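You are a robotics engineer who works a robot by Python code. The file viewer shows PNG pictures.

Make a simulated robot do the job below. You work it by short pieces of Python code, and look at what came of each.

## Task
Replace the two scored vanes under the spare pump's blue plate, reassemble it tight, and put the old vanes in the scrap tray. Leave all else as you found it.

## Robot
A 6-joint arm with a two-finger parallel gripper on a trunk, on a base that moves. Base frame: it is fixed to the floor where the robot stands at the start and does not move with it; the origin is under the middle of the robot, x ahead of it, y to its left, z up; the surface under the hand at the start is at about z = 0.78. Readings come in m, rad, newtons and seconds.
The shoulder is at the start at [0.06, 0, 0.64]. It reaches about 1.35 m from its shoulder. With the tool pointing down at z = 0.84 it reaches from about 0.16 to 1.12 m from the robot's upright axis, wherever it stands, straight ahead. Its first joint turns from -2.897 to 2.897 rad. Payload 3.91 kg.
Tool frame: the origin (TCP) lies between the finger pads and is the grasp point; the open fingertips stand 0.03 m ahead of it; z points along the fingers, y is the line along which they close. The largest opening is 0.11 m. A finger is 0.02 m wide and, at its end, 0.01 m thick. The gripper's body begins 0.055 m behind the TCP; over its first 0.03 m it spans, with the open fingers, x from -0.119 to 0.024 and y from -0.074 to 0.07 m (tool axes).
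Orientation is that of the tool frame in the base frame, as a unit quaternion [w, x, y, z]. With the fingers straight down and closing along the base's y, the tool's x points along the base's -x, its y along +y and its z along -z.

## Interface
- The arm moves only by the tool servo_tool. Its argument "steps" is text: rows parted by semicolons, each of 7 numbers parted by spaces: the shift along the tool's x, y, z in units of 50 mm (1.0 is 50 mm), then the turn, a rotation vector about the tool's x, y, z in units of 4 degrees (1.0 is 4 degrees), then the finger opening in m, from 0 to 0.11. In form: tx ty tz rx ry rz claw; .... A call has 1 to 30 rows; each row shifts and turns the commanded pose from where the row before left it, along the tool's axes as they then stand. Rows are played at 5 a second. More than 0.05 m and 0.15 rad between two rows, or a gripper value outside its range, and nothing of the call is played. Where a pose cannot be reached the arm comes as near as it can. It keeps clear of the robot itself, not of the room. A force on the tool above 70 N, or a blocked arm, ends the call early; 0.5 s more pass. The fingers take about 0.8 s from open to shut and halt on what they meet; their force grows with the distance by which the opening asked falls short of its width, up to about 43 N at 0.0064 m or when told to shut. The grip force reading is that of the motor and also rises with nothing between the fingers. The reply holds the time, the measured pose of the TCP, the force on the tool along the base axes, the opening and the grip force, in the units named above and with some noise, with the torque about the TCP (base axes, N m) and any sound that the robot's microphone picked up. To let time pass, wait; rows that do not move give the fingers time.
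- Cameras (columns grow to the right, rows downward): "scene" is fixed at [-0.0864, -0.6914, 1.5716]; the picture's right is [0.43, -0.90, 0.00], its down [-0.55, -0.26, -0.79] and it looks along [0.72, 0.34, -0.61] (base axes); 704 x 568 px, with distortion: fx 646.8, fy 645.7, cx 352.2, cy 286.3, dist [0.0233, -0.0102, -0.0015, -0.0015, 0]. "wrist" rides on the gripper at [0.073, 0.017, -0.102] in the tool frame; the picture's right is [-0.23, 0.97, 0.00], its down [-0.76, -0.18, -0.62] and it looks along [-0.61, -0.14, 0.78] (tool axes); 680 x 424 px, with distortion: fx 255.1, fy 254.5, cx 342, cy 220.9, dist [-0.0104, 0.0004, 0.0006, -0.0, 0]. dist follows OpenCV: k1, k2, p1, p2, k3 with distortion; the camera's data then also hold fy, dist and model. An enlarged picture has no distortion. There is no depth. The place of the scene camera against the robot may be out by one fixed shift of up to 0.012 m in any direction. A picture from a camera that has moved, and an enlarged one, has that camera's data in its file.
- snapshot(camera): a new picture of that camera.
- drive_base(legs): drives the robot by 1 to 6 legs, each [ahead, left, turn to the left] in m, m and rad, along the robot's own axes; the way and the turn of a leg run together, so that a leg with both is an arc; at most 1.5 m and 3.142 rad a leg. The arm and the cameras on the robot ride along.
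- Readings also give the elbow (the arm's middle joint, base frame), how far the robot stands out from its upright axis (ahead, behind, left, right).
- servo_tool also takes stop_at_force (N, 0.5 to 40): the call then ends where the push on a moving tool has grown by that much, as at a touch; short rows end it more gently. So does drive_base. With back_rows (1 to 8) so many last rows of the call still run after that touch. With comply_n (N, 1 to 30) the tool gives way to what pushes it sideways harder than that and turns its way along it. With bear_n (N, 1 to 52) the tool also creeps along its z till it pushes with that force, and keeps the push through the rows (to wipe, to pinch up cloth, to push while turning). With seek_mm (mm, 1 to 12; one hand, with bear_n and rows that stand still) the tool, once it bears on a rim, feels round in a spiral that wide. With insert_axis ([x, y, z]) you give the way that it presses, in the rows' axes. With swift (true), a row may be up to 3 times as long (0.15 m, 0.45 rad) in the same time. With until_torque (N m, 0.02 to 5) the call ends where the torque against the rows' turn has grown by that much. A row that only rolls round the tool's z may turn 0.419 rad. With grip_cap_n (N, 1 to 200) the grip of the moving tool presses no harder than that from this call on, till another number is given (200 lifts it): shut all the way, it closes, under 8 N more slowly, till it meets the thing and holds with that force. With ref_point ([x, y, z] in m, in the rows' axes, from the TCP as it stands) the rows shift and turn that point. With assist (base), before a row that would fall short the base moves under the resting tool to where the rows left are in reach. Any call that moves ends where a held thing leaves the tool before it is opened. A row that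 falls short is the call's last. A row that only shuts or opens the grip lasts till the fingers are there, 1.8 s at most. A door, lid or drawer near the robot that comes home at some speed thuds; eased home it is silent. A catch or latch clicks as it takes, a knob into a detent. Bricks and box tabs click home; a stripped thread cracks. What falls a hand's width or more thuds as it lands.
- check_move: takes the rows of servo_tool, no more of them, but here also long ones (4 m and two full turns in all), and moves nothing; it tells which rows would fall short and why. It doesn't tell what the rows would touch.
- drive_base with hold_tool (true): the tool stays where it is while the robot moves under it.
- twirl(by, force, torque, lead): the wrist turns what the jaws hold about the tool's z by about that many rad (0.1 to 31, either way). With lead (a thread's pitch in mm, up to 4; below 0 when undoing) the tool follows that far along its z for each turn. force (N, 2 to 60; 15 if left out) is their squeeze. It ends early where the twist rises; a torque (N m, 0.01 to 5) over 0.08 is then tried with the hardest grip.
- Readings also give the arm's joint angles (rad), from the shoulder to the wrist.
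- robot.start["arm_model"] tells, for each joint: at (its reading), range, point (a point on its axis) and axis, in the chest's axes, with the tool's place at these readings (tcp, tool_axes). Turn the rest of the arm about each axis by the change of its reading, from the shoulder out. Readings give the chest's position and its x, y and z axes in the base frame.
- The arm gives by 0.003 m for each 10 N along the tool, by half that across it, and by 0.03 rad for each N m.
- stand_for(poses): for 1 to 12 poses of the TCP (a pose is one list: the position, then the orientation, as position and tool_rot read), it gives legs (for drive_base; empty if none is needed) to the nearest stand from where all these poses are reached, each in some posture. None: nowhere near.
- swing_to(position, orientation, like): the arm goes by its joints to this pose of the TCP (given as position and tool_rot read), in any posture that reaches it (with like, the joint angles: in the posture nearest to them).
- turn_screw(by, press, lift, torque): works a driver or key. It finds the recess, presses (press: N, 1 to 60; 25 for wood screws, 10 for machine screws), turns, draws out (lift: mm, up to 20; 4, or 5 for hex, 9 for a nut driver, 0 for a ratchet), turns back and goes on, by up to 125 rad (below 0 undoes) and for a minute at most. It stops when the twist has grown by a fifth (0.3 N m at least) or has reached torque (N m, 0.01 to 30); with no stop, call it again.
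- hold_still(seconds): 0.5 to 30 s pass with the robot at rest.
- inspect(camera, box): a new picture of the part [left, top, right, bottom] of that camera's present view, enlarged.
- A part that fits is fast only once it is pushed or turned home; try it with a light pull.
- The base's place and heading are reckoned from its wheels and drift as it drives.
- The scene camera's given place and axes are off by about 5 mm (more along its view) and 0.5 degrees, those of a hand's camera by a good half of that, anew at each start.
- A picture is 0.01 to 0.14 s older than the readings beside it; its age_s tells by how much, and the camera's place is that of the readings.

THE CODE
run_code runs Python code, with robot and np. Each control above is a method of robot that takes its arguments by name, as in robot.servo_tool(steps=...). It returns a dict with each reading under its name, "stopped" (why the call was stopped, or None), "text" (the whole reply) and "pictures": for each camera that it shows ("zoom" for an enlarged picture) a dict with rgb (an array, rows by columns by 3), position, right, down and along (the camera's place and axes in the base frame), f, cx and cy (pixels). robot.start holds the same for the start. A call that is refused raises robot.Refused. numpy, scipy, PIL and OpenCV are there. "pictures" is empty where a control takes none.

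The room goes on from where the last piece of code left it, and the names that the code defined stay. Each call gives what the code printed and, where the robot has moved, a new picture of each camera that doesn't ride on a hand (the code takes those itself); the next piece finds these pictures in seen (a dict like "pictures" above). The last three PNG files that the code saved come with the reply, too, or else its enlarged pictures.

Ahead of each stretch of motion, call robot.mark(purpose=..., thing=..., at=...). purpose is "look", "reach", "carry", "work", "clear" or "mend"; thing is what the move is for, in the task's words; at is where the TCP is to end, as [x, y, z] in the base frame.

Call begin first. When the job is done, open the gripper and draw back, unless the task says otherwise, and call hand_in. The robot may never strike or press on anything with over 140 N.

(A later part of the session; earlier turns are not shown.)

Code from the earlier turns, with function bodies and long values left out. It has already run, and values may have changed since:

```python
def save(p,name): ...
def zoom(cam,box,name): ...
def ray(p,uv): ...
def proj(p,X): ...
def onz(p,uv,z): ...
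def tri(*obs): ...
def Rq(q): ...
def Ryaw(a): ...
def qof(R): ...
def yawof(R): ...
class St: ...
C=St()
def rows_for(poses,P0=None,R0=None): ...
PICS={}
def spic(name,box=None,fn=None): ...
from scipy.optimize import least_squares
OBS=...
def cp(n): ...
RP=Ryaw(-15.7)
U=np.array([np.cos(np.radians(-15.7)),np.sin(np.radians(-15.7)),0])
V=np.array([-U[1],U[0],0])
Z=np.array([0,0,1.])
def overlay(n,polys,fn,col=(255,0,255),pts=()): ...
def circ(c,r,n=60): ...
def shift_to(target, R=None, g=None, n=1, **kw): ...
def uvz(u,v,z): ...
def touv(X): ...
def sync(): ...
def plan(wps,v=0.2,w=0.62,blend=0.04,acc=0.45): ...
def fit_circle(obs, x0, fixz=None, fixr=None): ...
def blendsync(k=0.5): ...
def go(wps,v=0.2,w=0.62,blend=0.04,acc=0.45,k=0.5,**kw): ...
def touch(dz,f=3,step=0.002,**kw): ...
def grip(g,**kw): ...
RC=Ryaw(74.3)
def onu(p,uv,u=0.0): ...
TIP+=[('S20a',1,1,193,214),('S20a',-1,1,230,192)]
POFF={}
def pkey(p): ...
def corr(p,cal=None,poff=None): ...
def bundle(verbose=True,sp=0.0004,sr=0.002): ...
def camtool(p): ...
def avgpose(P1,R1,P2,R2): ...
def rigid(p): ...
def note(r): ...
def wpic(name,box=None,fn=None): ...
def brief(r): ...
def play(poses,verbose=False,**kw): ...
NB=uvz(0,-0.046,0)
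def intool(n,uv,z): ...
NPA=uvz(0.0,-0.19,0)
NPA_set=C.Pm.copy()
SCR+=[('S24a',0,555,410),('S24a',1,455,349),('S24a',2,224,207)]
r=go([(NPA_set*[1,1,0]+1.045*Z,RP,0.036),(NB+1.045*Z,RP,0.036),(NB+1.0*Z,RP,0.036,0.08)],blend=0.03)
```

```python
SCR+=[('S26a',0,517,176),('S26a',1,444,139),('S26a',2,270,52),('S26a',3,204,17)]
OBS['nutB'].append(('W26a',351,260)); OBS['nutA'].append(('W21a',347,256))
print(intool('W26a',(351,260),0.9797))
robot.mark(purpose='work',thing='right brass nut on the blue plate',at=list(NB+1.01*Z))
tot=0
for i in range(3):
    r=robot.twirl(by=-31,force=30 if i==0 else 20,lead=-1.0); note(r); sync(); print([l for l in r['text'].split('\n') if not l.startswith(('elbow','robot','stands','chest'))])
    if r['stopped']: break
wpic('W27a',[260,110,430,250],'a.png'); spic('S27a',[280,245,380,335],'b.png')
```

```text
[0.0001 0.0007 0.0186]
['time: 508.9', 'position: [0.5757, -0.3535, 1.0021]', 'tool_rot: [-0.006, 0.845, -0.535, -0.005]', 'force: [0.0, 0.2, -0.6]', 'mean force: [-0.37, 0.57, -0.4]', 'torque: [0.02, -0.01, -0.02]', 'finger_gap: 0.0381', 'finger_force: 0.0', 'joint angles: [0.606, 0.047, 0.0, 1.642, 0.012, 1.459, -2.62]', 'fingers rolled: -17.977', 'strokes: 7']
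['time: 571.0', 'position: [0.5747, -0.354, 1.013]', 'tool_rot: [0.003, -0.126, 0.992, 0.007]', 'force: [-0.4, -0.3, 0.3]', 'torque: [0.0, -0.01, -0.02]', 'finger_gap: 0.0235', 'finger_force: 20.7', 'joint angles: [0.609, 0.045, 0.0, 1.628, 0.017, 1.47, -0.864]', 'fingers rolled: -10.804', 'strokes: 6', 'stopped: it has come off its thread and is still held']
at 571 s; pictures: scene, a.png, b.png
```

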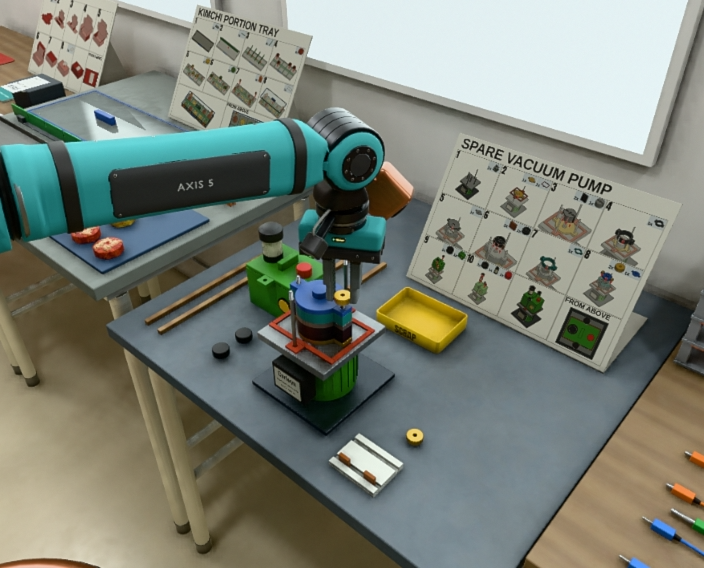

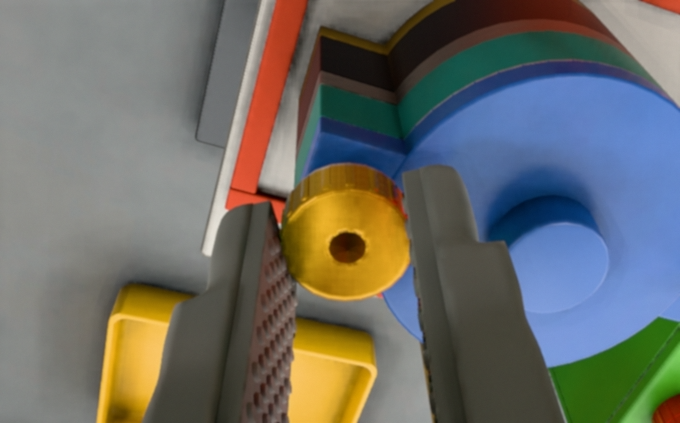

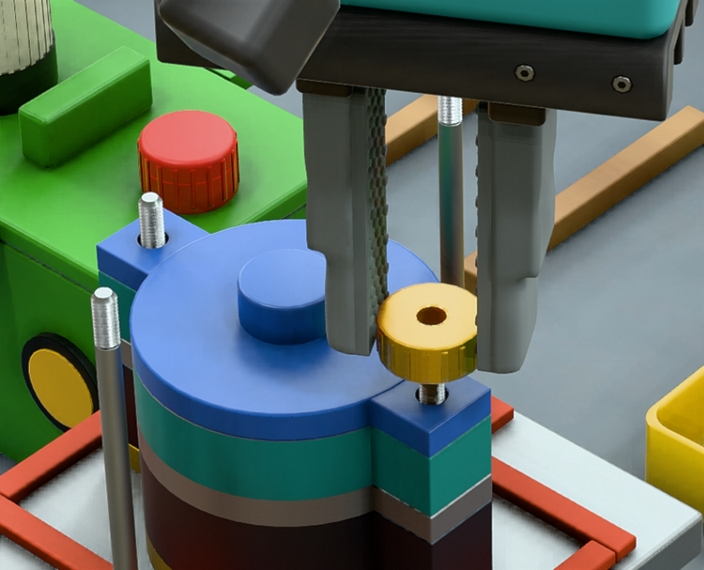

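```python
SCR+=[('S27a',0,621,84),('S27a',1,525,73)]
C.g=0.0; NPB=uvz(0.045,-0.19,0)
robot.mark(purpose='carry',thing='right brass nut',at=list(NPB+0.817*Z))
r=go([(C.Pm*[1,1,0]+1.04*Z,Ryaw(yawof(C.Rm)),0.0,0.08),(NPB+1.03*Z,RP,0.0),(NPB+0.86*Z,RP,0.0),(NPB+0.824*Z,RP,0.0,0.1)],blend=0.06,grip_cap_n=20)
r=touch(0.015,f=2.5,step=0.0015); NPB_set=C.Pm.copy(); wpic('W28a',[260,110,430,250])
if r['stopped']:
    robot.mark(purpose='clear',thing='right brass nut',at=list(NPB_set+0.05*Z))
    r=grip(0.036); wpic('W29a',[260,110,430,250],'c.png')
    robot.mark(purpose='reach',thing='blue plate',at=list(uvz(0,0,0.997)))
    r=go([(NPB_set*[1,1,0]+1.04*Z,RP,0.036),(uvz(0,-0.06,1.045),RP,0.036),(uvz(0,0,1.04),RP,0.036),(uvz(0,0,0.9975),RP,0.036,0.08)],blend=0.03)
    wpic('W30a',[230,110,470,260],'a.png'); spic('S30a',[275,245,375,335],'b.png')
```

```text
t 574.5 pos [ 0.5816 -0.5053  0.8236] uvz [ 0.0469 -0.1905  0.8236] err mm [ 0.8 -0.8 -0.6] [ 2.5 -1.1 -0.2] yaw -15.7 rot err [-0.15 -0.08 -0.05] F [0.4, -0.4, -0.5] T [0.04, 0.0, 0.01] gap 0.0235 20.9 stop None
t 576.2 pos [ 0.5802 -0.5045  0.8174] uvz [ 0.0454 -0.1902  0.8174] err mm [-0.  -0.3  8.5] [ 0.6 -0.2  8.3] yaw -15.8 rot err [-0.13 -0.04 -0.05] F [-0.3, 0.0, -1.0] T [-0.03, -0.02, -0.03] gap 0.0235 20.6 stop stopped in row 6: the force on the tool changed by as much as was asked; the commanded pose now lies on the row's line, as far along as the tool got
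t 576.7 pos [ 0.5797 -0.5049  0.8168] uvz [ 0.045  -0.1906  0.8168] err mm [-0.5 -0.7 -0.4] [ 0.1 -0.5 -0.7] yaw -15.8 rot err [-0.09  0.04 -0.05] F [0.4, -0.2, 0.1] T [0.0, 0.03, -0.03] gap 0.0356 0.1 stop None
['mean force: [0.0, -0.11, -0.42]']
t 580.2 pos [ 0.5886 -0.3077  0.9996] uvz [0.0002 0.0016 0.9996] err mm [0.6 2.1 1.8] [0.6 0.8 2.4] yaw -15.8 rot err [-0.13  0.   -0.09] F [0.7, -0.2, 0.8] T [0.01, -0.01, -0.03] gap 0.0356 0.0 stop None
at 580 s; pictures: scene, c.png, a.png, b.png
```

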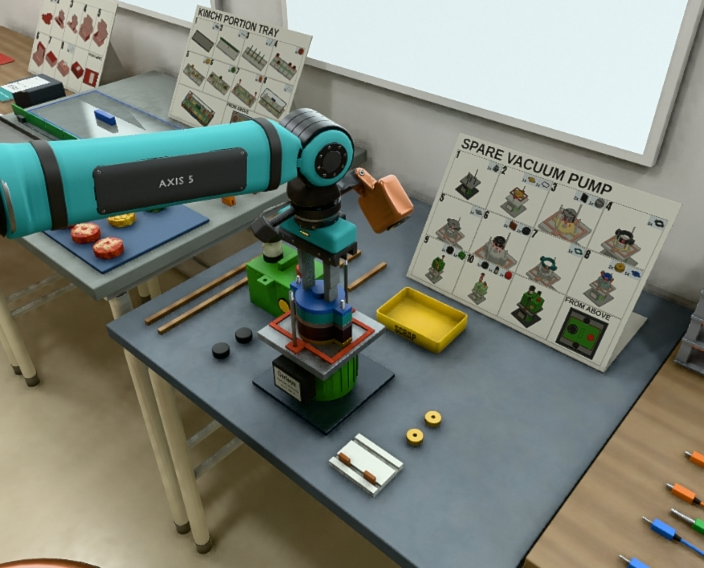

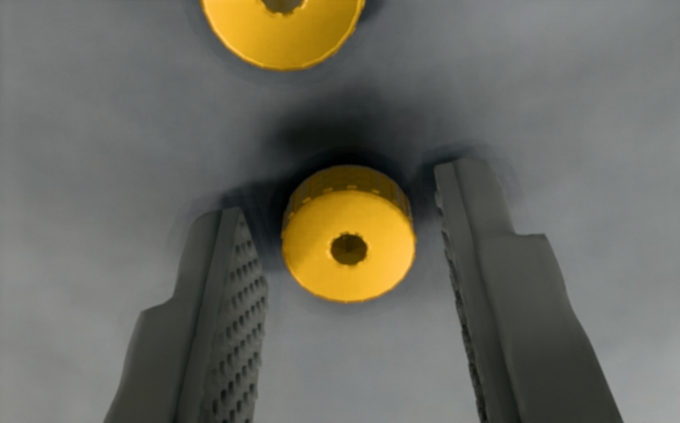

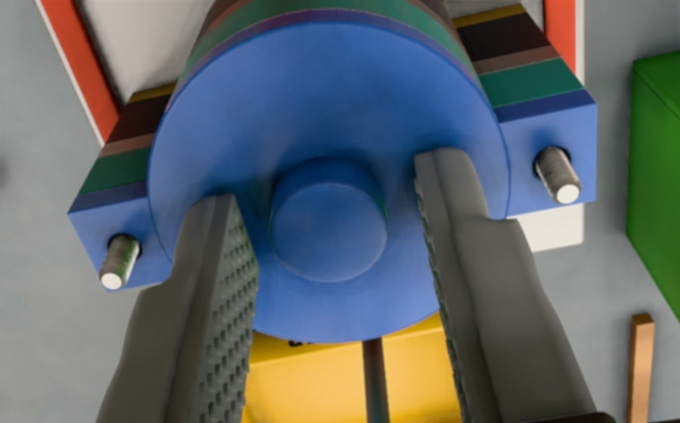

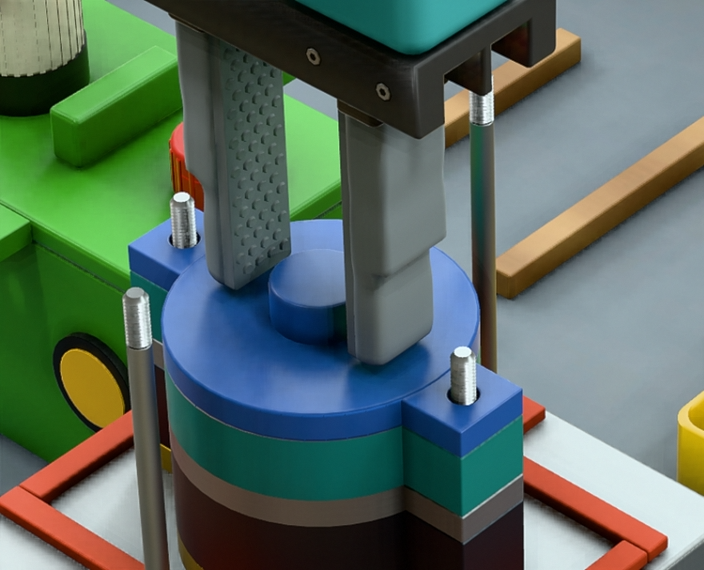

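```python
SCR+=[('S30a',0,383,91),('S30a',1,313,56)]
TIP+=[('S30a',1,1,234,291),('S30a',1,-1,349,354),('W30a',1,-1,233,193),('W30a',1,1,414,156)]
OBS['sA']=[('W30a',568,194),('S30a',182,197)]; OBS['sB']=[('W30a',111,281),('S30a',463,351)]
OBS['earB_no']=[('W30a',68,213),('S30a',461,433)]; OBS['earA_no']=[('W30a',596,103),('S30a',128,246)]
OBS['earB_fo']=[('W30a',106,291),('S30a',523,395)]
OBS['boss'].append(('W30a',329,231))
OBS['ringB_top']=[('W30a',79,195),('S30a',461,458)]; OBS['ringB_bot']=[('W30a',99,157),('S30a',462,517)]
OBS['ringA_top']=[('W30a',585,89),('S30a',130,268)]
PT=bundle(False,sp=0.0006,sr=0.0013)
for k in ['sA','sB','earB_no','earA_no','earB_fo','boss','ringB_top','ringB_bot','ringA_top','nutA','nutB','stud1','stud2']: print(k,touv(PT[k]))
p=cp('W30a'); print(touv(p['P']),p['R'].T@(PT['boss']-p['P']),touv(C.P))
```

```text
wrist [-2.1552 -2.3591  1.2831] [-0.0883 -0.2609 -0.1241] sd [0.2896 0.5334 0.6633] [0.0993 0.1    0.076 ]
scene [-0.0022  4.2432  7.9713] [ 0.2724 -0.4126  0.2323]
tool [ 23.0103  45.9295  25.2342 -64.1847  -0.0515   9.4632   0.8815  29.8348]
rms 0.5447349125425989 [(('knob2', 'S2a'), array([-0.5,  4. ])), (('c2', 'S0a'), array([0.1, 2.5]))]
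sA [0.0003 0.046  0.9784]
sB [-0.0001 -0.046   0.9785]
earB_no [-0.0107 -0.0546  0.9653]
earA_no [-0.0104  0.0548  0.9654]
earB_fo [ 0.0104 -0.0554  0.9644]
boss [-0.0002  0.0001  0.976 ]
ringB_top [-0.0106 -0.0543  0.9576]
ringB_bot [-0.0108 -0.0543  0.9396]
ringA_top [-0.0107  0.0546  0.9589]
nutA [0.0002 0.046  0.9801]
nutB [-0.0001 -0.0458  0.9796]
stud1 [-0.0577  0.0004  1.0056]
stud2 [ 0.058  -0.0002  1.0059]
[0.0003 0.0008 0.9986] [ 0.0005 -0.0006  0.0226] [0.     0.     0.9975]
at 580 s; pictures: none, as the robot has not moved
```

```python
C.P=cp('W30a')['P'].copy()
r=play([(uvz(0,0.0003,0.9978),C.R,0.03),(uvz(0,0.0001,0.997),C.R,0.0)],grip_cap_n=30)
PL_G=C.P.copy(); wpic('W31a',[230,110,470,260],'c.png')
robot.mark(purpose='carry',thing='blue plate',at=list(uvz(0.12,-0.21,0.82)))
r=go([(PL_G+0.022*Z,C.R,0.0,0.03),(PL_G+0.045*Z,C.R,0.0,0.06)],k=0,acc=0.2)
wpic('W32a',[230,110,470,260],'a.png'); spic('S32a',[275,245,375,335],'b.png')
```

```text
t 581.6 pos [ 0.5879 -0.3098  0.9983] uvz [ 0.0001 -0.0007  0.9983] err mm [ 0.3 -0.2  1.5] [-0.6 -1.3  1. ] yaw -15.7 rot err [0.01 0.08 0.03] F [1.1, 0.4, 3.8] T [0.02, 0.03, -0.04] gap 0.0229 25.8 stop None
t 583.4 pos [ 0.5878 -0.3095  1.0419] uvz [-0.0001 -0.0004  1.0419] err mm [-0.2 -0.9 -0.2] [-0.3  0.  -0. ] yaw -15.7 rot err [0.04 0.19 0.04] F [0.9, -0.4, -2.1] T [0.04, 0.01, -0.01] gap 0.0229 25.3 stop None
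at 583 s; pictures: scene, c.png, a.png, b.png
```

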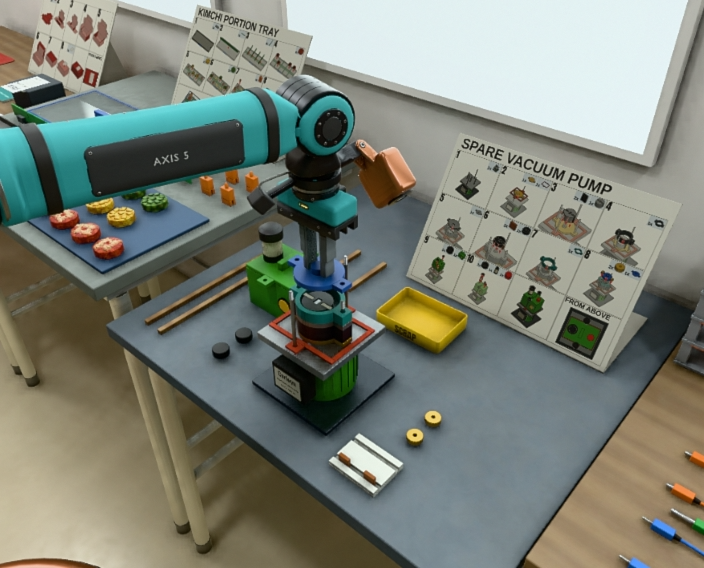

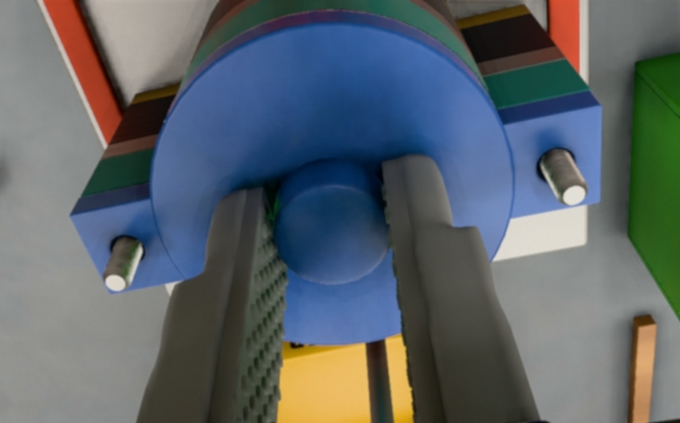

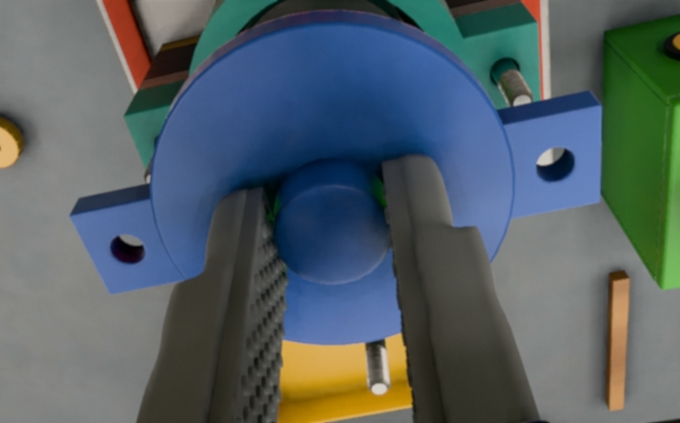

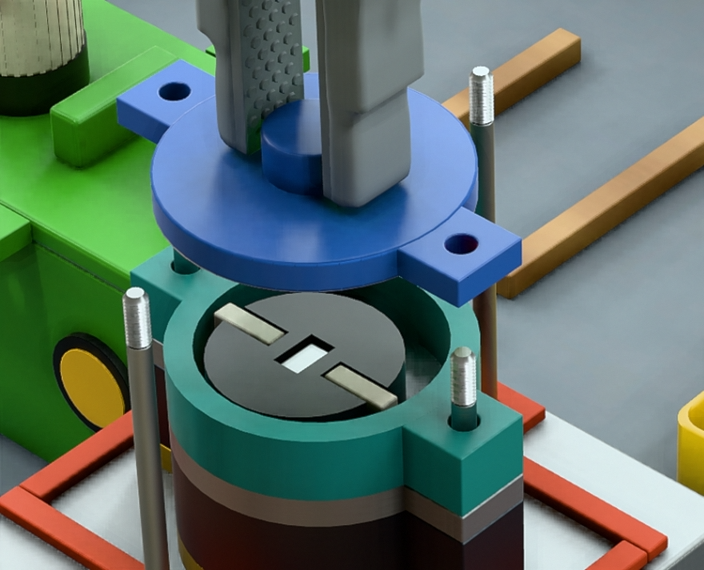

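```python
PLP=uvz(0.125,-0.215,0)
r=go([(uvz(0,-0.10,1.04),RP,0.0),(PLP+0.97*Z,RP,0.0),(PLP+0.86*Z,RP,0.0),(PLP+0.827*Z,RP,0.0,0.08)],v=0.18,acc=0.35,blend=0.05,k=0.3)
r=touch(0.015,f=4,step=0.0015); PLP_set=C.Pm.copy(); wpic('W33a',[230,110,470,260],'c.png')
spic('S33a',[288,280,352,332],'a.png'); spic('S33b',[298,285,342,320],'b.png')
```

```text
t 586.7 pos [ 0.6508 -0.5517  0.8282] uvz [ 0.1261 -0.2164  0.8282] err mm [ 1.1 -1.7  0.6] [ 0.2 -1.6  1.9] yaw -15.7 rot err [-0.15 -0.02  0.03] F [0.8, -1.1, -1.2] T [-0.01, 0.02, 0.0] gap 0.0229 25.4 stop None
t 588.8 pos [ 0.6517 -0.5504  0.8201] uvz [ 0.1266 -0.215   0.8201] err mm [ 1.2 -0.4  8. ] [ 1.8 -0.5  8.2] yaw -15.7 rot err [-0.03 -0.06  0.03] F [-0.2, -0.3, -1.0] T [0.02, 0.01, -0.01] gap 0.0229 25.9 stop stopped in row 8: the force on the tool changed by as much as was asked; the commanded pose now lies on the row's line, as far along as the tool got
at 589 s; pictures: scene, c.png, a.png, b.png
```

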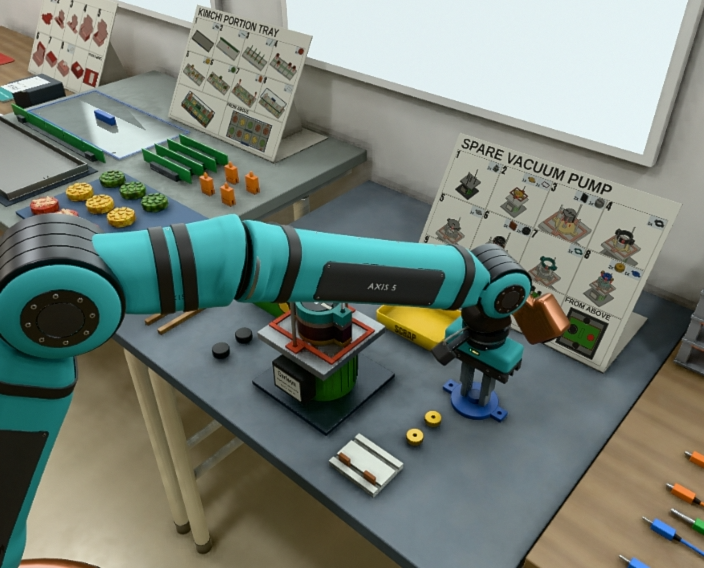

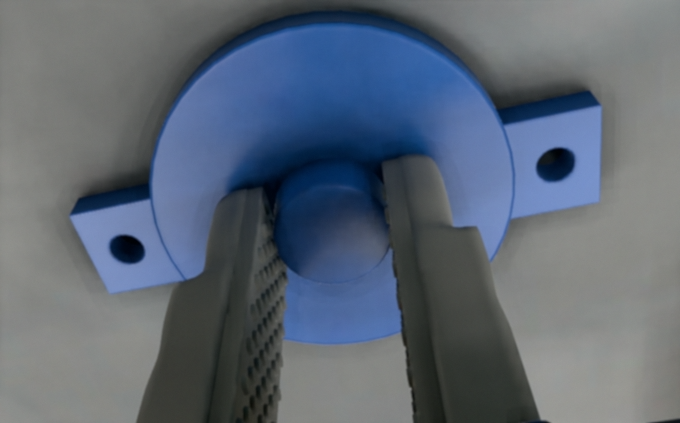

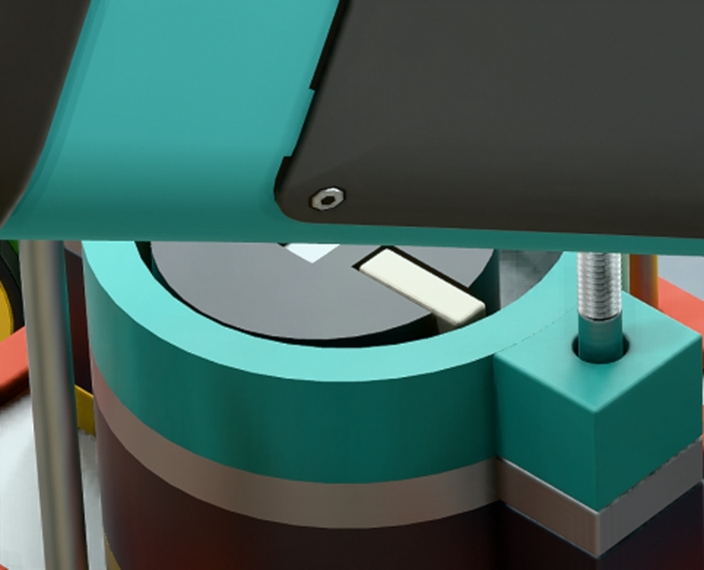

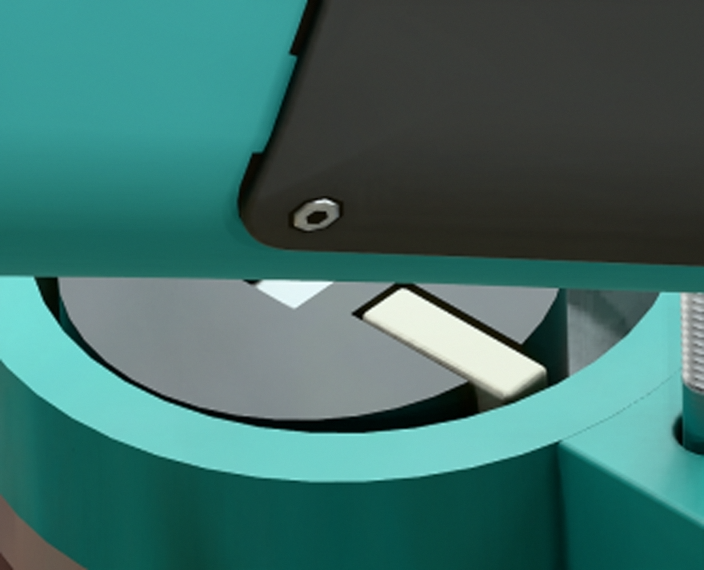

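```python
robot.mark(purpose='clear',thing='blue plate',at=list(PLP_set+0.05*Z))
r=grip(0.036); wpic('W34a',[230,110,470,260],'c.png')
RR=Ryaw(29.3)
robot.mark(purpose='reach',thing='teal ring around the vanes',at=list(uvz(0,0,0.974)))
r=go([(PLP_set+0.06*Z,RP,0.036),(uvz(0.07,-0.15,1.04),Ryaw(5),0.06),(uvz(0,0,1.07),RR,0.088),(uvz(0,0,1.02),RR,0.088)],blend=0.04)
wpic('W35',None); wpic('W35a',[270,95,430,215],'a.png'); spic('S35a',[288,280,352,332],'b.png')
```

```text
t 589.4 pos [ 0.6512 -0.5508  0.8204] uvz [ 0.1262 -0.2155  0.8204] err mm [ 0.7 -0.7  0.2] [ 1.3 -0.9  0.4] yaw -15.7 rot err [-0.   -0.04  0.02] F [-0.1, 0.2, 0.0] T [0.0, -0.01, 0.0] gap 0.036 0.0 stop None
['mean force: [0.16, 0.06, -0.04]']
t 592.7 pos [ 0.5873 -0.3099  1.0193] uvz [-0.0005 -0.0008  1.0193] err mm [ 0.4 -0.5 -1.6] [-1.8 -0.8  0.3] yaw 29.1 rot err [ 0.22  0.1  -0.2 ] F [0.0, 0.3, 0.6] T [-0.01, 0.02, 0.01] gap 0.0876 0.2 stop None
at 593 s; pictures: scene, c.png, a.png, b.png
```

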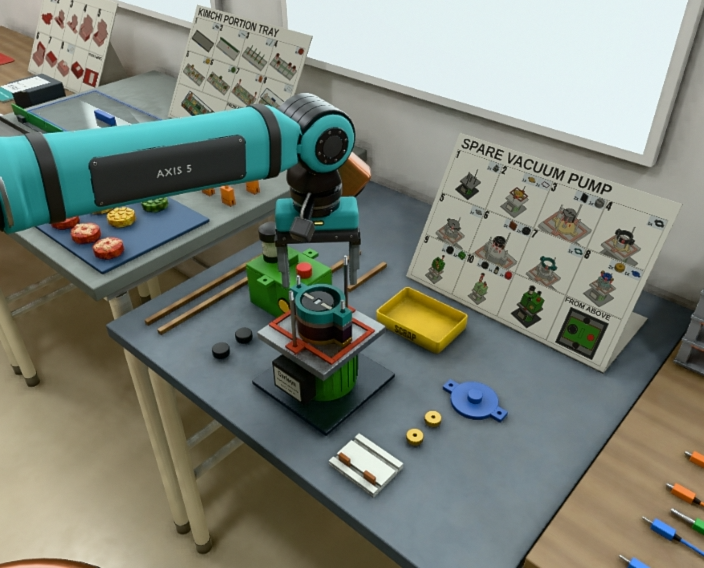

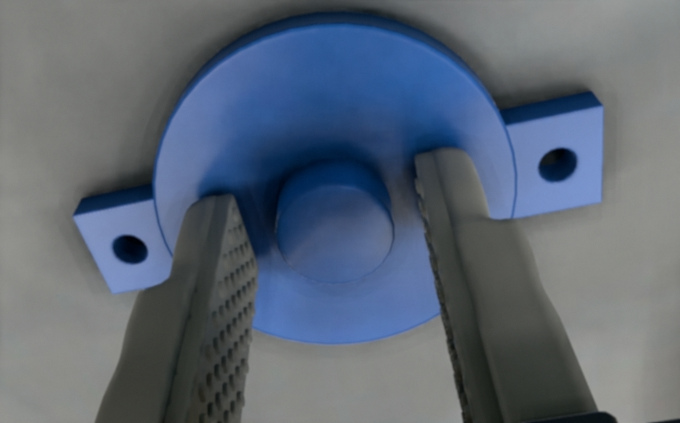

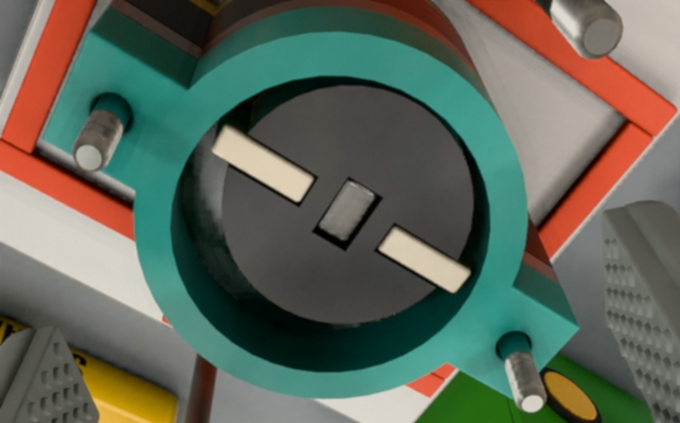

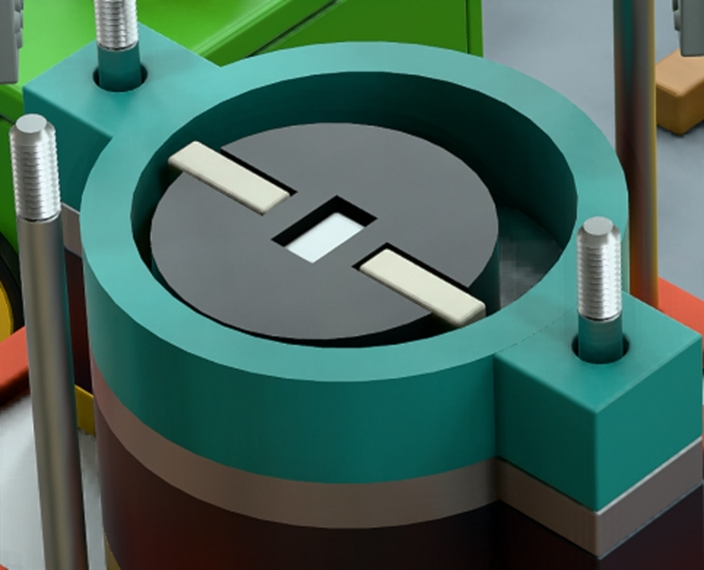

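```python
OBS['sA']+=[('W35a',532,403)]; OBS['sB']+=[('W35a',90,158),('S35a',597,226)]; OBS['stud1']+=[('W35a',602,37),('S35a',31,124)]
OBS['sh1']=[('W35a',312,232),('S35a',377,219)]; OBS['sh2']=[('W35a',346,251),('S35a',336,195)]; OBS['sh3']=[('W35a',382,197),('S35a',271,240)]; OBS['sh4']=[('W35a',348,177),('S35a',311,264)]
OBS['slB_n']=[('W35a',319,177),('S35a',352,266)]; OBS['slB_f']=[('W35a',299,206),('S35a',387,243)]
OBS['slA_f']=[('W35a',374,250),('S35a',298,194)]; OBS['slA_n']=[('W35a',395,222),('S35a',263,216)]
OBS['ringA_no']=[('W35a',579,327),('S35a',22,87)]; OBS['ringB_fo']=[('W35a',40,138),('S35a',702,334)]
OBS['ringB_top'].append(('S35a',596,411))
PT=bundle(False,sp=0.0006,sr=0.0013)
for k in ['sA','sB','sh1','sh2','sh3','sh4','slB_n','slB_f','slA_f','slA_n','ringA_no','ringB_fo','ringB_top']: print(k,touv(PT[k]))
zr=0.958
for nm,obs,z in [('outer',{'W35a':[(133,230),(335,398),(526,225),(340,31),(200,70)],'S35a':[(80,215),(345,381),(627,205),(350,41)]},zr),('bore',{'W35a':[(170,225),(325,372),(491,222),(335,76)],'S35a':[(131,212),(345,348),(577,200),(350,71)]},zr),('rotor',{'W35a':[(222,205),(345,324),(473,205),(350,86)],'S35a':[(150,232),(322,339),(498,225),(330,123)]},0.9572)]:
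    x,res=fit_circle(obs,[0.588,-0.309,z,0.03]); print(nm,touv(x[:3]),x[3],res)
for nm,w,s in [('vB_no',(227,124),(459,328)),('vB_fo',(211,151),(487,305)),('vB_ni',(314,177),(358,266)),('vB_fi',(298,203),(385,247)),('vA_no',(471,272),(166,160)),('vA_fo',(454,294),(194,140)),('vA_fi',(378,249),(292,195)),('vA_ni',(395,225),(264,214))]:
    X,e=tri((cp('W35a'),w),(cp('S35a'),s)); print(nm,touv(X),e)
print(touv(cp('W35a')['P']),touv(C.P))
```

```text
wrist [-2.1638 -2.3886  1.2994] [-0.0976 -0.2609 -0.1134] sd [0.2867 0.5327 0.6622] [0.0985 0.0985 0.0757]
scene [-0.3213  4.3307  7.8894] [ 0.2776 -0.3943  0.2285]
tool [ 23.0354  45.9162  25.2266 -64.1833  -0.05     9.4646   0.8759  29.8335]
rms 0.5213262139807294 [(('knob2', 'S2a'), array([-0.5,  4. ])), (('c2', 'S0a'), array([0.1, 2.5]))]
sA [0.0002 0.046  0.9784]
sB [-0.0001 -0.0458  0.9784]
sh1 [ 0.0006 -0.0036  0.9572]
sh2 [0.0004 0.004  0.9576]
sh3 [-0.0126  0.0039  0.9575]
sh4 [-0.0124 -0.0036  0.9571]
slB_n [-0.0095 -0.0084  0.9575]
slB_f [-0.0027 -0.0086  0.9576]
slA_f [-0.0024  0.0087  0.9571]
slA_n [-0.0095  0.0087  0.9574]
ringA_no [-0.0106  0.055   0.9575]
ringB_fo [ 0.0102 -0.0551  0.9583]
ringB_top [-0.0105 -0.0543  0.9574]
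outer [-0.0006 -0.0006  0.9587] 0.03786723905988731 [-0.2   0.07 -0.14 -0.43  0.55  0.06  0.16 -0.22  0.13  0.    0.01]
bore [-0.0001  0.0001  0.958 ] 0.03089958650809643 [ 0.09 -0.15  0.07 -0.15 -0.04  0.1  -0.05  0.12 -0.    0.  ]
rotor [-0.0059  0.0003  0.9573] 0.02399183230108045 [-0.02  0.03 -0.08  0.03  0.05  0.01 -0.02  0.01  0.   -0.01]
vB_no [-0.0087 -0.0275  0.9562] [0.0001, 0.0001]
vB_fo [-0.0031 -0.0277  0.9569] [0.0, 0.0]
vB_ni [-0.0091 -0.0092  0.9577] [0.0, 0.0]
vB_fi [-0.0032 -0.009   0.9574] [0.0002, 0.0002]
vA_no [-0.0087  0.0281  0.9569] [0.0001, 0.0001]
vA_fo [-0.003   0.0282  0.9571] [0.0001, 0.0001]
vA_fi [-0.003   0.0093  0.9569] [0.0, 0.0]
vA_ni [-0.0089  0.0091  0.9572] [0.0001, 0.0001]
[-0.0003 -0.0008  1.0192] [0.   0.   1.02]
at 593 s; pictures: none, as the robot has not moved
```

```python
C.P=(C.P+cp('W35a')['P'])/2
r=go([(uvz(0,0,0.995),RR,0.088),(uvz(0,0,0.9745),RR,0.083)],v=0.1,k=0)
wpic('W36a',[190,70,500,270],'c.png')
r=grip(0.0,grip_cap_n=25); RG_G=C.P.copy(); RG_R=C.R.copy()
wpic('W37a',[190,70,500,270],'a.png'); spic('S37a',[275,255,375,345],'b.png')
```

```text
t 593.8 pos [ 0.5872 -0.3096  0.9733] uvz [-0.0007 -0.0006  0.9733] err mm [-0.8  0.  -1. ] [-0.8 -0.9 -1.5] yaw 29.5 rot err [0.26 0.16 0.22] F [-0.1, -0.4, -0.9] T [0.0, -0.03, -0.01] gap 0.0829 0.1 stop None
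t 594.9 pos [ 0.588  -0.3096  0.974 ] uvz [ 0.0001 -0.0004  0.974 ] err mm [-0.3 -0.3 -1.2] [ 0.3 -0.5  0.2] yaw 29.6 rot err [0.11 0.12 0.32] F [0.4, 0.9, 0.5] T [-0.03, -0.05, 0.01] gap 0.0757 25.8 stop None
['mean force: [-0.18, 0.26, 0.47]']
at 595 s; pictures: scene, c.png, a.png, b.png
```

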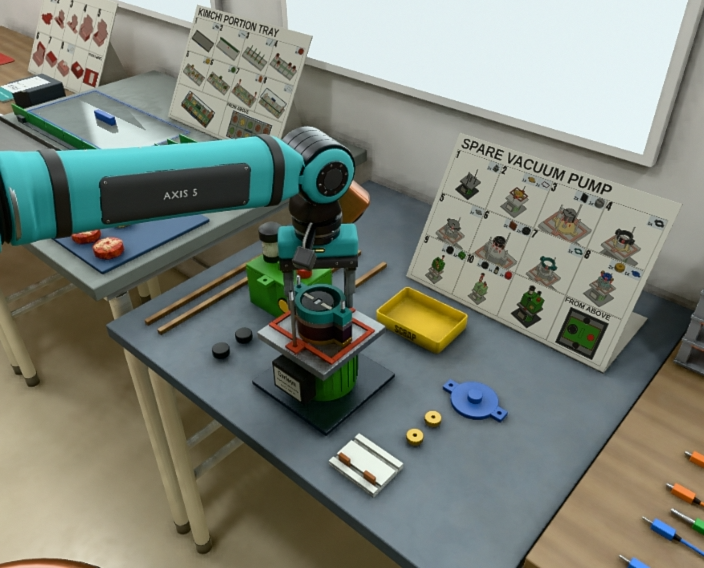

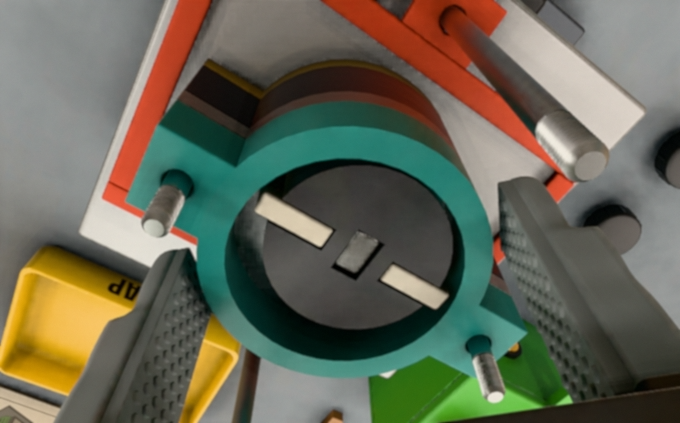

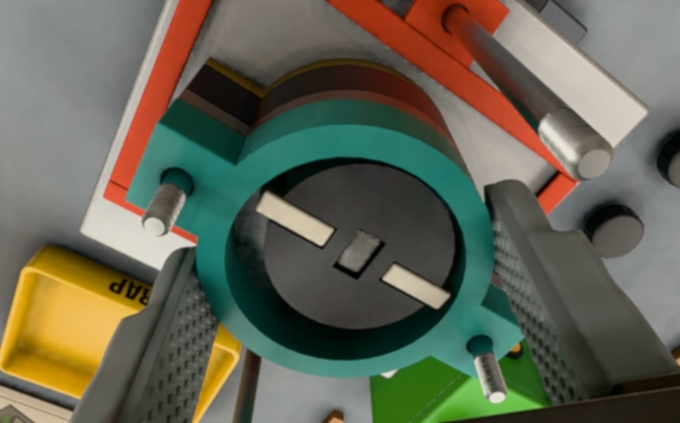

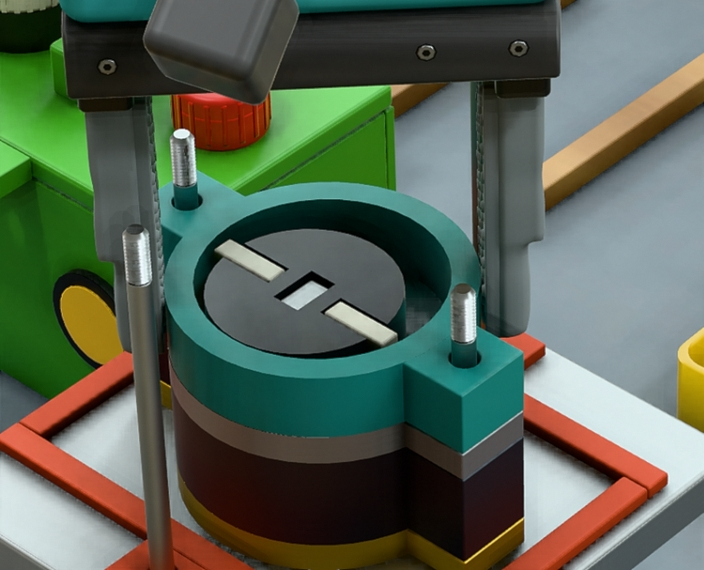

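```python
SCR+=[('S37a',0,518,48),('S37a',1,426,52),('S37a',3,108,66)]
RGP=uvz(0.04,-0.295,0)
robot.mark(purpose='carry',thing='teal ring',at=list(RGP+0.815*Z))
r=go([(RG_G+0.04*Z,C.R,0.0,0.035),(RG_G+0.058*Z,C.R,0.0,0.06)],k=0,acc=0.2)
wpic('W38a',[190,70,500,270],'a.png'); spic('S38a',[275,255,375,345],'b.png')
```

```text
t 597.1 pos [ 0.5884 -0.3101  1.033 ] uvz [ 0.0006 -0.0008  1.033 ] err mm [ 0.5 -0.6  0.1] [ 0.3 -1.2  0.8] yaw 29.5 rot err [0.13 0.17 0.23] F [0.7, 0.0, -3.2] T [-0.01, 0.0, 0.01] gap 0.0757 25.8 stop None
at 597 s; pictures: scene, a.png, b.png
```

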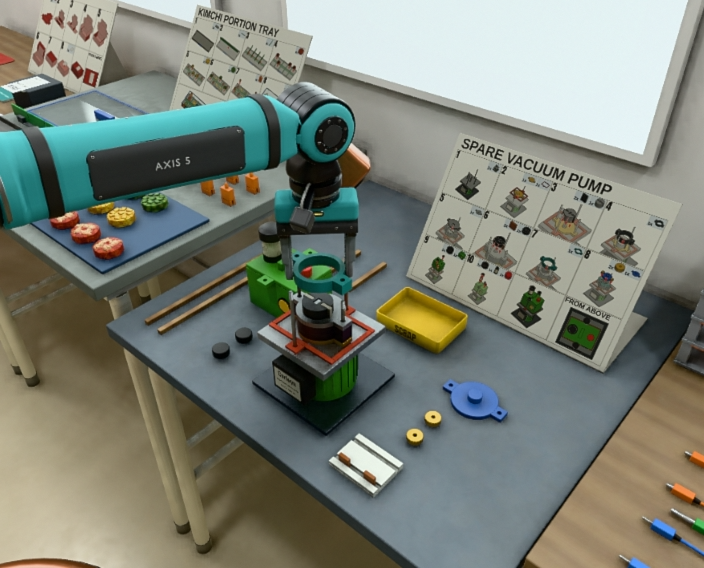

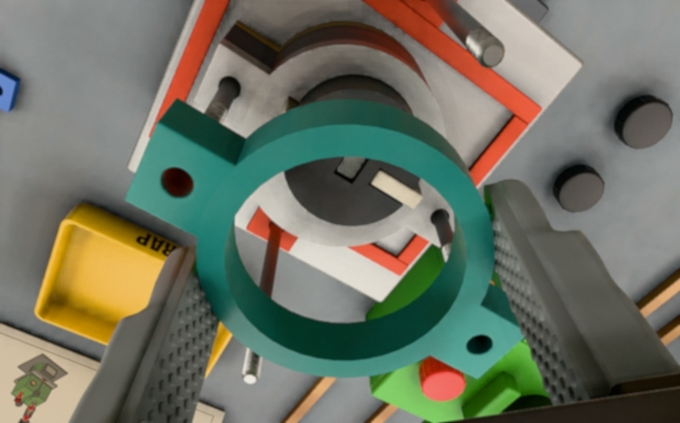

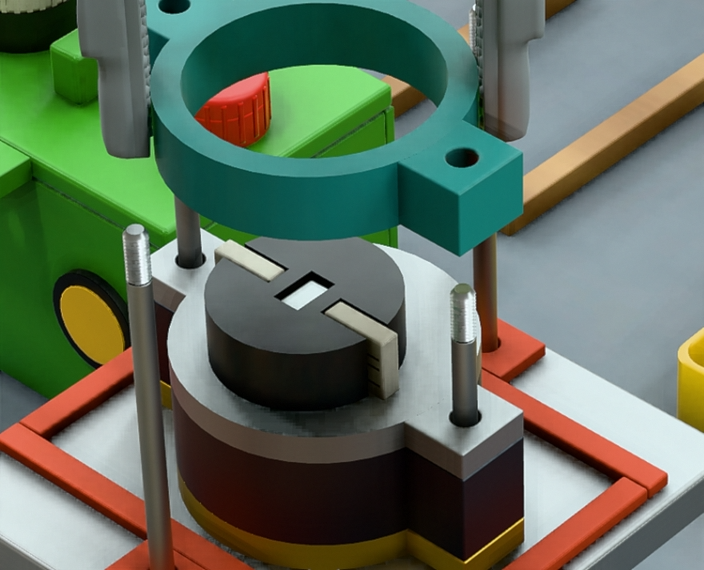

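```python
r=go([(uvz(0,-0.13,1.035),RR,0.0),(RGP+0.95*Z,RR,0.0),(RGP+0.86*Z,RR,0.0),(RGP+0.822*Z,RR,0.0,0.08)],v=0.18,acc=0.35,blend=0.05,k=0.3)
r=touch(0.015,f=5,step=0.0015); RGP_set=C.Pm.copy(); wpic('W39a',[190,70,500,270])
if r['stopped']:
    robot.mark(purpose='clear',thing='teal ring',at=list(RGP_set+0.05*Z))
    r=grip(0.088); wpic('W40a',[190,70,500,270],'c.png')
    RO=uvz(-0.006,0.0002,0)
    robot.mark(purpose='reach',thing='black rotor that holds the vanes',at=list(RO+0.974*Z))
    r=go([(RGP_set+0.06*Z,RR,0.088),(uvz(0.01,-0.19,1.04),Ryaw(50),0.075),(RO+1.065*Z,RC,0.058),(RO+1.015*Z,RC,0.058)],blend=0.04)
    wpic('W41',None); wpic('W41a',[270,85,430,215],'a.png'); spic('S41a',[288,280,352,332],'b.png')
```

```text
t 600.7 pos [ 0.5477 -0.604   0.8209] uvz [ 0.041  -0.2948  0.8209] err mm [ 1.9  0.8 -1.5] [ 0.1 -0.9 -0.7] yaw 29.0 rot err [-0.13  0.02 -0.29] F [0.3, 0.5, -2.8] T [-0.02, 0.0, -0.02] gap 0.0757 25.7 stop None
t 602.8 pos [ 0.5474 -0.6037  0.8142] uvz [ 0.0406 -0.2945  0.8142] err mm [0.9 0.3 7.2] [0.6 0.4 7.2] yaw 29.1 rot err [-0.12  0.01 -0.22] F [-0.8, -0.2, -0.3] T [0.03, 0.0, 0.01] gap 0.0757 25.7 stop stopped in row 8: the force on the tool changed by as much as was asked; the commanded pose now lies on the row's line, as far along as the tool got
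t 603.4 pos [ 0.547  -0.604   0.8145] uvz [ 0.0403 -0.2948  0.8145] err mm [0.5 0.  0.3] [0.2 0.1 0.3] yaw 29.1 rot err [-0.04  0.11 -0.22] F [-0.1, 1.6, 0.3] T [0.04, 0.03, 0.04] gap 0.0878 0.0 stop None
['mean force: [-0.11, -0.38, -0.17]']
t 606.9 pos [ 0.5809 -0.3072  1.0139] uvz [-0.0074  0.      1.0139] err mm [-1.   1.1 -1. ] [-1.9 -0.7 -1.2] yaw 74.1 rot err [-0.21 -0.11 -0.24] F [0.0, 1.0, 0.2] T [-0.02, -0.02, -0.01] gap 0.0576 0.1 stop None
at 607 s; pictures: scene, c.png, a.png, b.png
```

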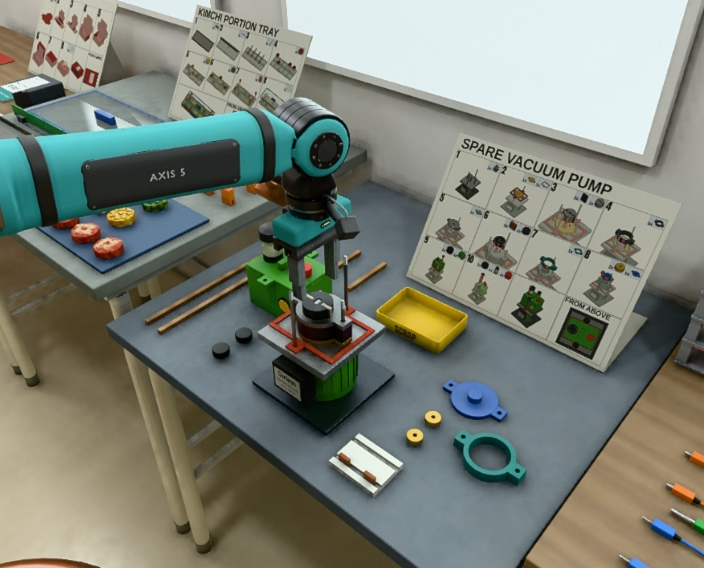

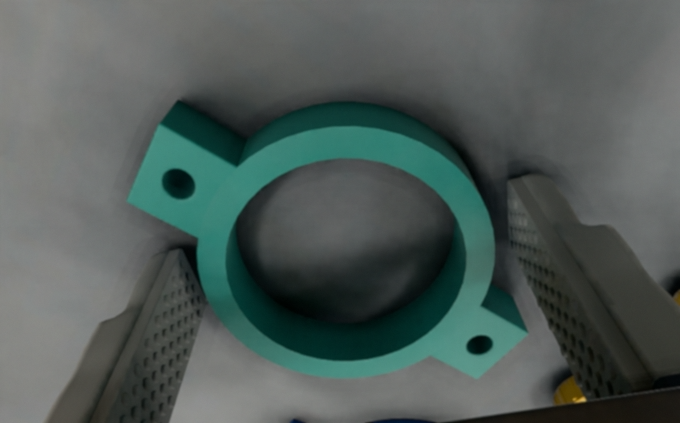

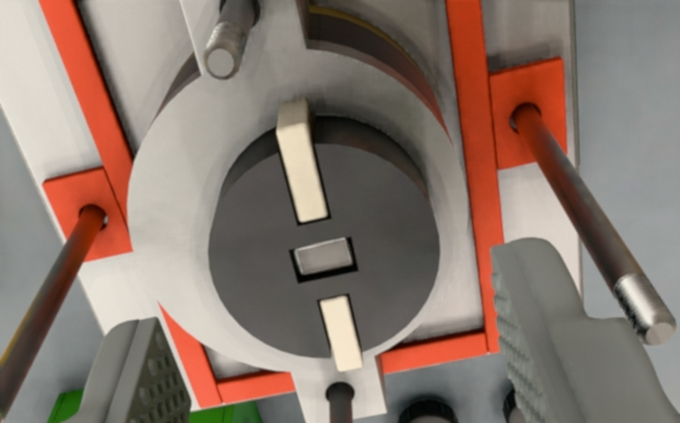

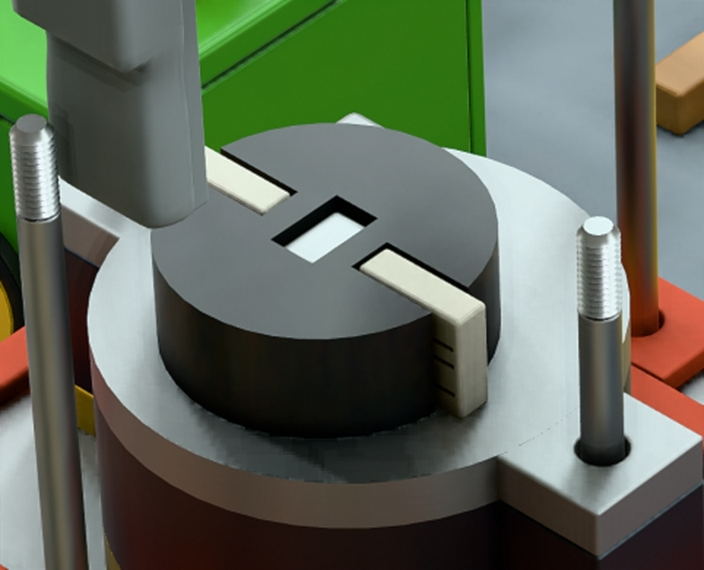

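```python
def locate(n,pts,sp=0.0008,sr=0.0015,verbose=True):
    # true tool pose at picture n from known points [(X or name,u,v)]
    p=PICS[n]; k=pkey(p)
    def f(e):
        q=corr(p,None,{k:e}); out=[]
        for X,u,v in pts:
            X=PT[X] if isinstance(X,str) else X
            out.extend((proj(q,X)[0]-[u,v])/np.hypot(1.2,0.0002*q['f']/np.linalg.norm(X-q['position'])))
        return np.r_[out,e[:3]/sp,e[3:]/sr]
    s=least_squares(f,np.zeros(6),x_scale=0.001); POFF[k]=s.x; q=cp(n)
    if verbose: print(n,'true uvz',touv(q['P']),'yaw %.2f'%yawof(q['R']),'tilt',np.round(np.degrees([q['R'][:,2]@U,q['R'][:,2]@V]),2),'cmd',touv(C.P),'res',np.round(s.fun[:-6],1))
    return q['P'],q['R']
Pt,Rt=locate('W41a',[('sB',220,63),('stud1',660,333),('sh1',288,250),('sh2',298,283),('sh3',358,270),('sh4',350,236),('slB_n',332,219),('slB_f',297,226),('slA_f',317,299),('slA_n',350,293),('tab-',563,57)])
```

```text
W41a true uvz [-0.0072  0.0005  1.0145] yaw 74.05 tilt [ 0.13 -0.17] cmd [-0.006   0.0002  1.015 ] res [-0.1 -0.6 -0.6  0.5  0.2  0.2  0.3  0.6  0.5  0.2  0.2  0.5 -0.4 -0.3  0.7 -0.6 -0.3  0.2 -0.7  0.1  0.4 -0.3]
at 607 s; pictures: none, as the robot has not moved
```

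```python
C.P=Pt.copy(); C.R=Rt.copy()
r=go([(RO+0.995*Z,RC,0.058),(RO+0.9745*Z,RC,0.054)],v=0.08,k=0)
wpic('W42a',[260,110,430,260],'a.png'); spic('S42a',[288,280,352,332],'b.png')
```

```text
t 608.0 pos [ 0.582  -0.3079  0.9751] uvz [-0.0061 -0.0004  0.9751] err mm [ 0.1 -0.   0.5] [-0.6 -1.1  0.7] yaw 74.7 rot err [ 0.09 -0.24  0.43] F [0.6, 0.0, 0.6] T [-0.02, -0.01, -0.01] gap 0.0536 0.0 stop None
at 608 s; pictures: scene, a.png, b.png
```

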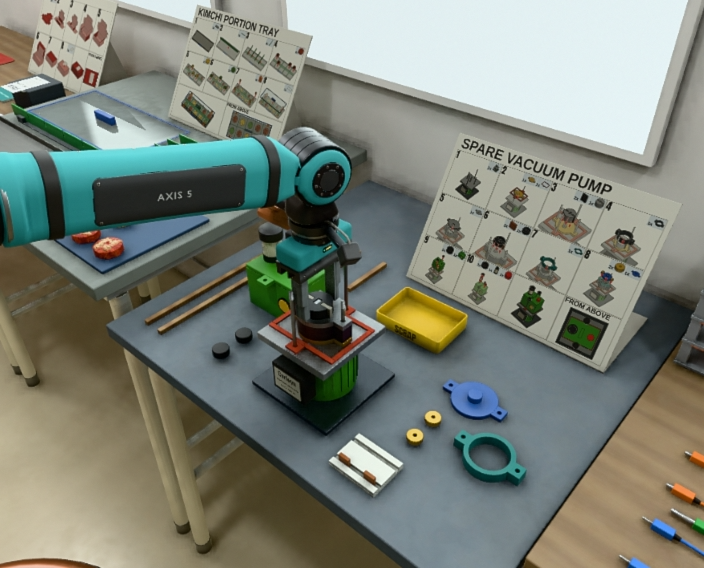

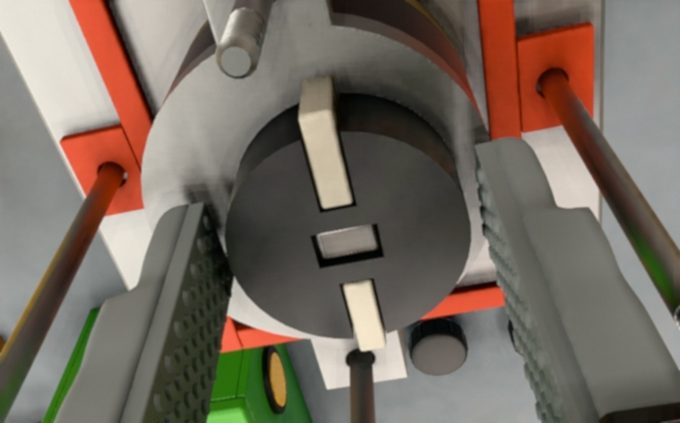

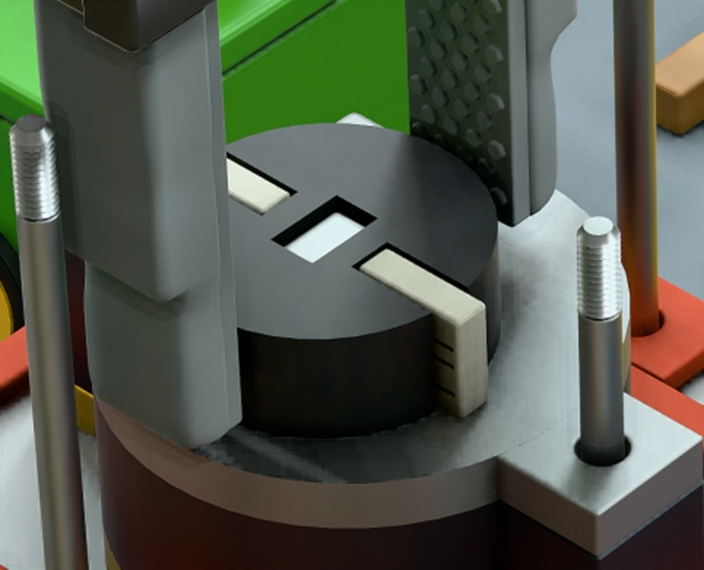

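```python
Pt,Rt=locate('W42a',[('sB',235,61),('sh1',310,235),('sh2',320,268),('sh3',384,256),('sh4',376,223),('slB_n',356,205),('slB_f',320,212),('slA_f',339,283),('slA_n',374,278),('tab-',593,23)])
if abs(touv(Pt)[0]+0.006)<0.0008:
    r=grip(0.0,grip_cap_n=20); RO_G=C.P.copy(); RO_R=C.R.copy()
    wpic('W43a',[260,110,430,260],'c.png'); spic('S43a',[288,280,352,332])
    robot.mark(purpose='carry',thing='black rotor',at=list(uvz(-0.07,-0.28,0.815)))
    r=go([(RO_G+0.02*Z,C.R,0.0,0.02),(RO_G+0.052*Z,C.R,0.0,0.06)],k=0,acc=0.2)
    wpic('W44a',[260,80,430,260],'a.png'); spic('S44a',[283,262,357,332],'b.png')
```

```text
W42a true uvz [-0.006  -0.0001  0.9755] yaw 74.72 tilt [0.2  0.16] cmd [-0.006   0.0002  0.9745] res [ 0.1 -0.4 -0.1  0.5  0.   0.3 -0.  -0.  -0.   0.1  0.1  0.3  0.4 -0.3 -0.1 -0.1 -0.6 -0.2  0.2  0.1]
t 608.9 pos [ 0.5818 -0.3078  0.9747] uvz [-0.0064 -0.0003  0.9747] err mm [-0.1  0.2  0.1] [-0.9 -0.9  0.4] yaw 74.7 rot err [ 0.18 -0.27  0.43] F [0.4, -0.2, -0.1] T [-0.11, -0.07, -0.04] gap 0.0478 16.7 stop None
['mean force: [0.09, 0.09, 0.49]']
t 611.1 pos [ 0.581  -0.3075  1.0267] uvz [-0.0072 -0.0002  1.0267] err mm [-0.4 -0.  -0.3] [-2.1 -0.1  0.6] yaw 74.7 rot err [ 0.31 -0.16  0.44] F [0.1, 0.3, -2.1] T [-0.01, 0.02, 0.01] gap 0.0478 16.6 stop None
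at 611 s; pictures: scene, c.png, a.png, b.png
```

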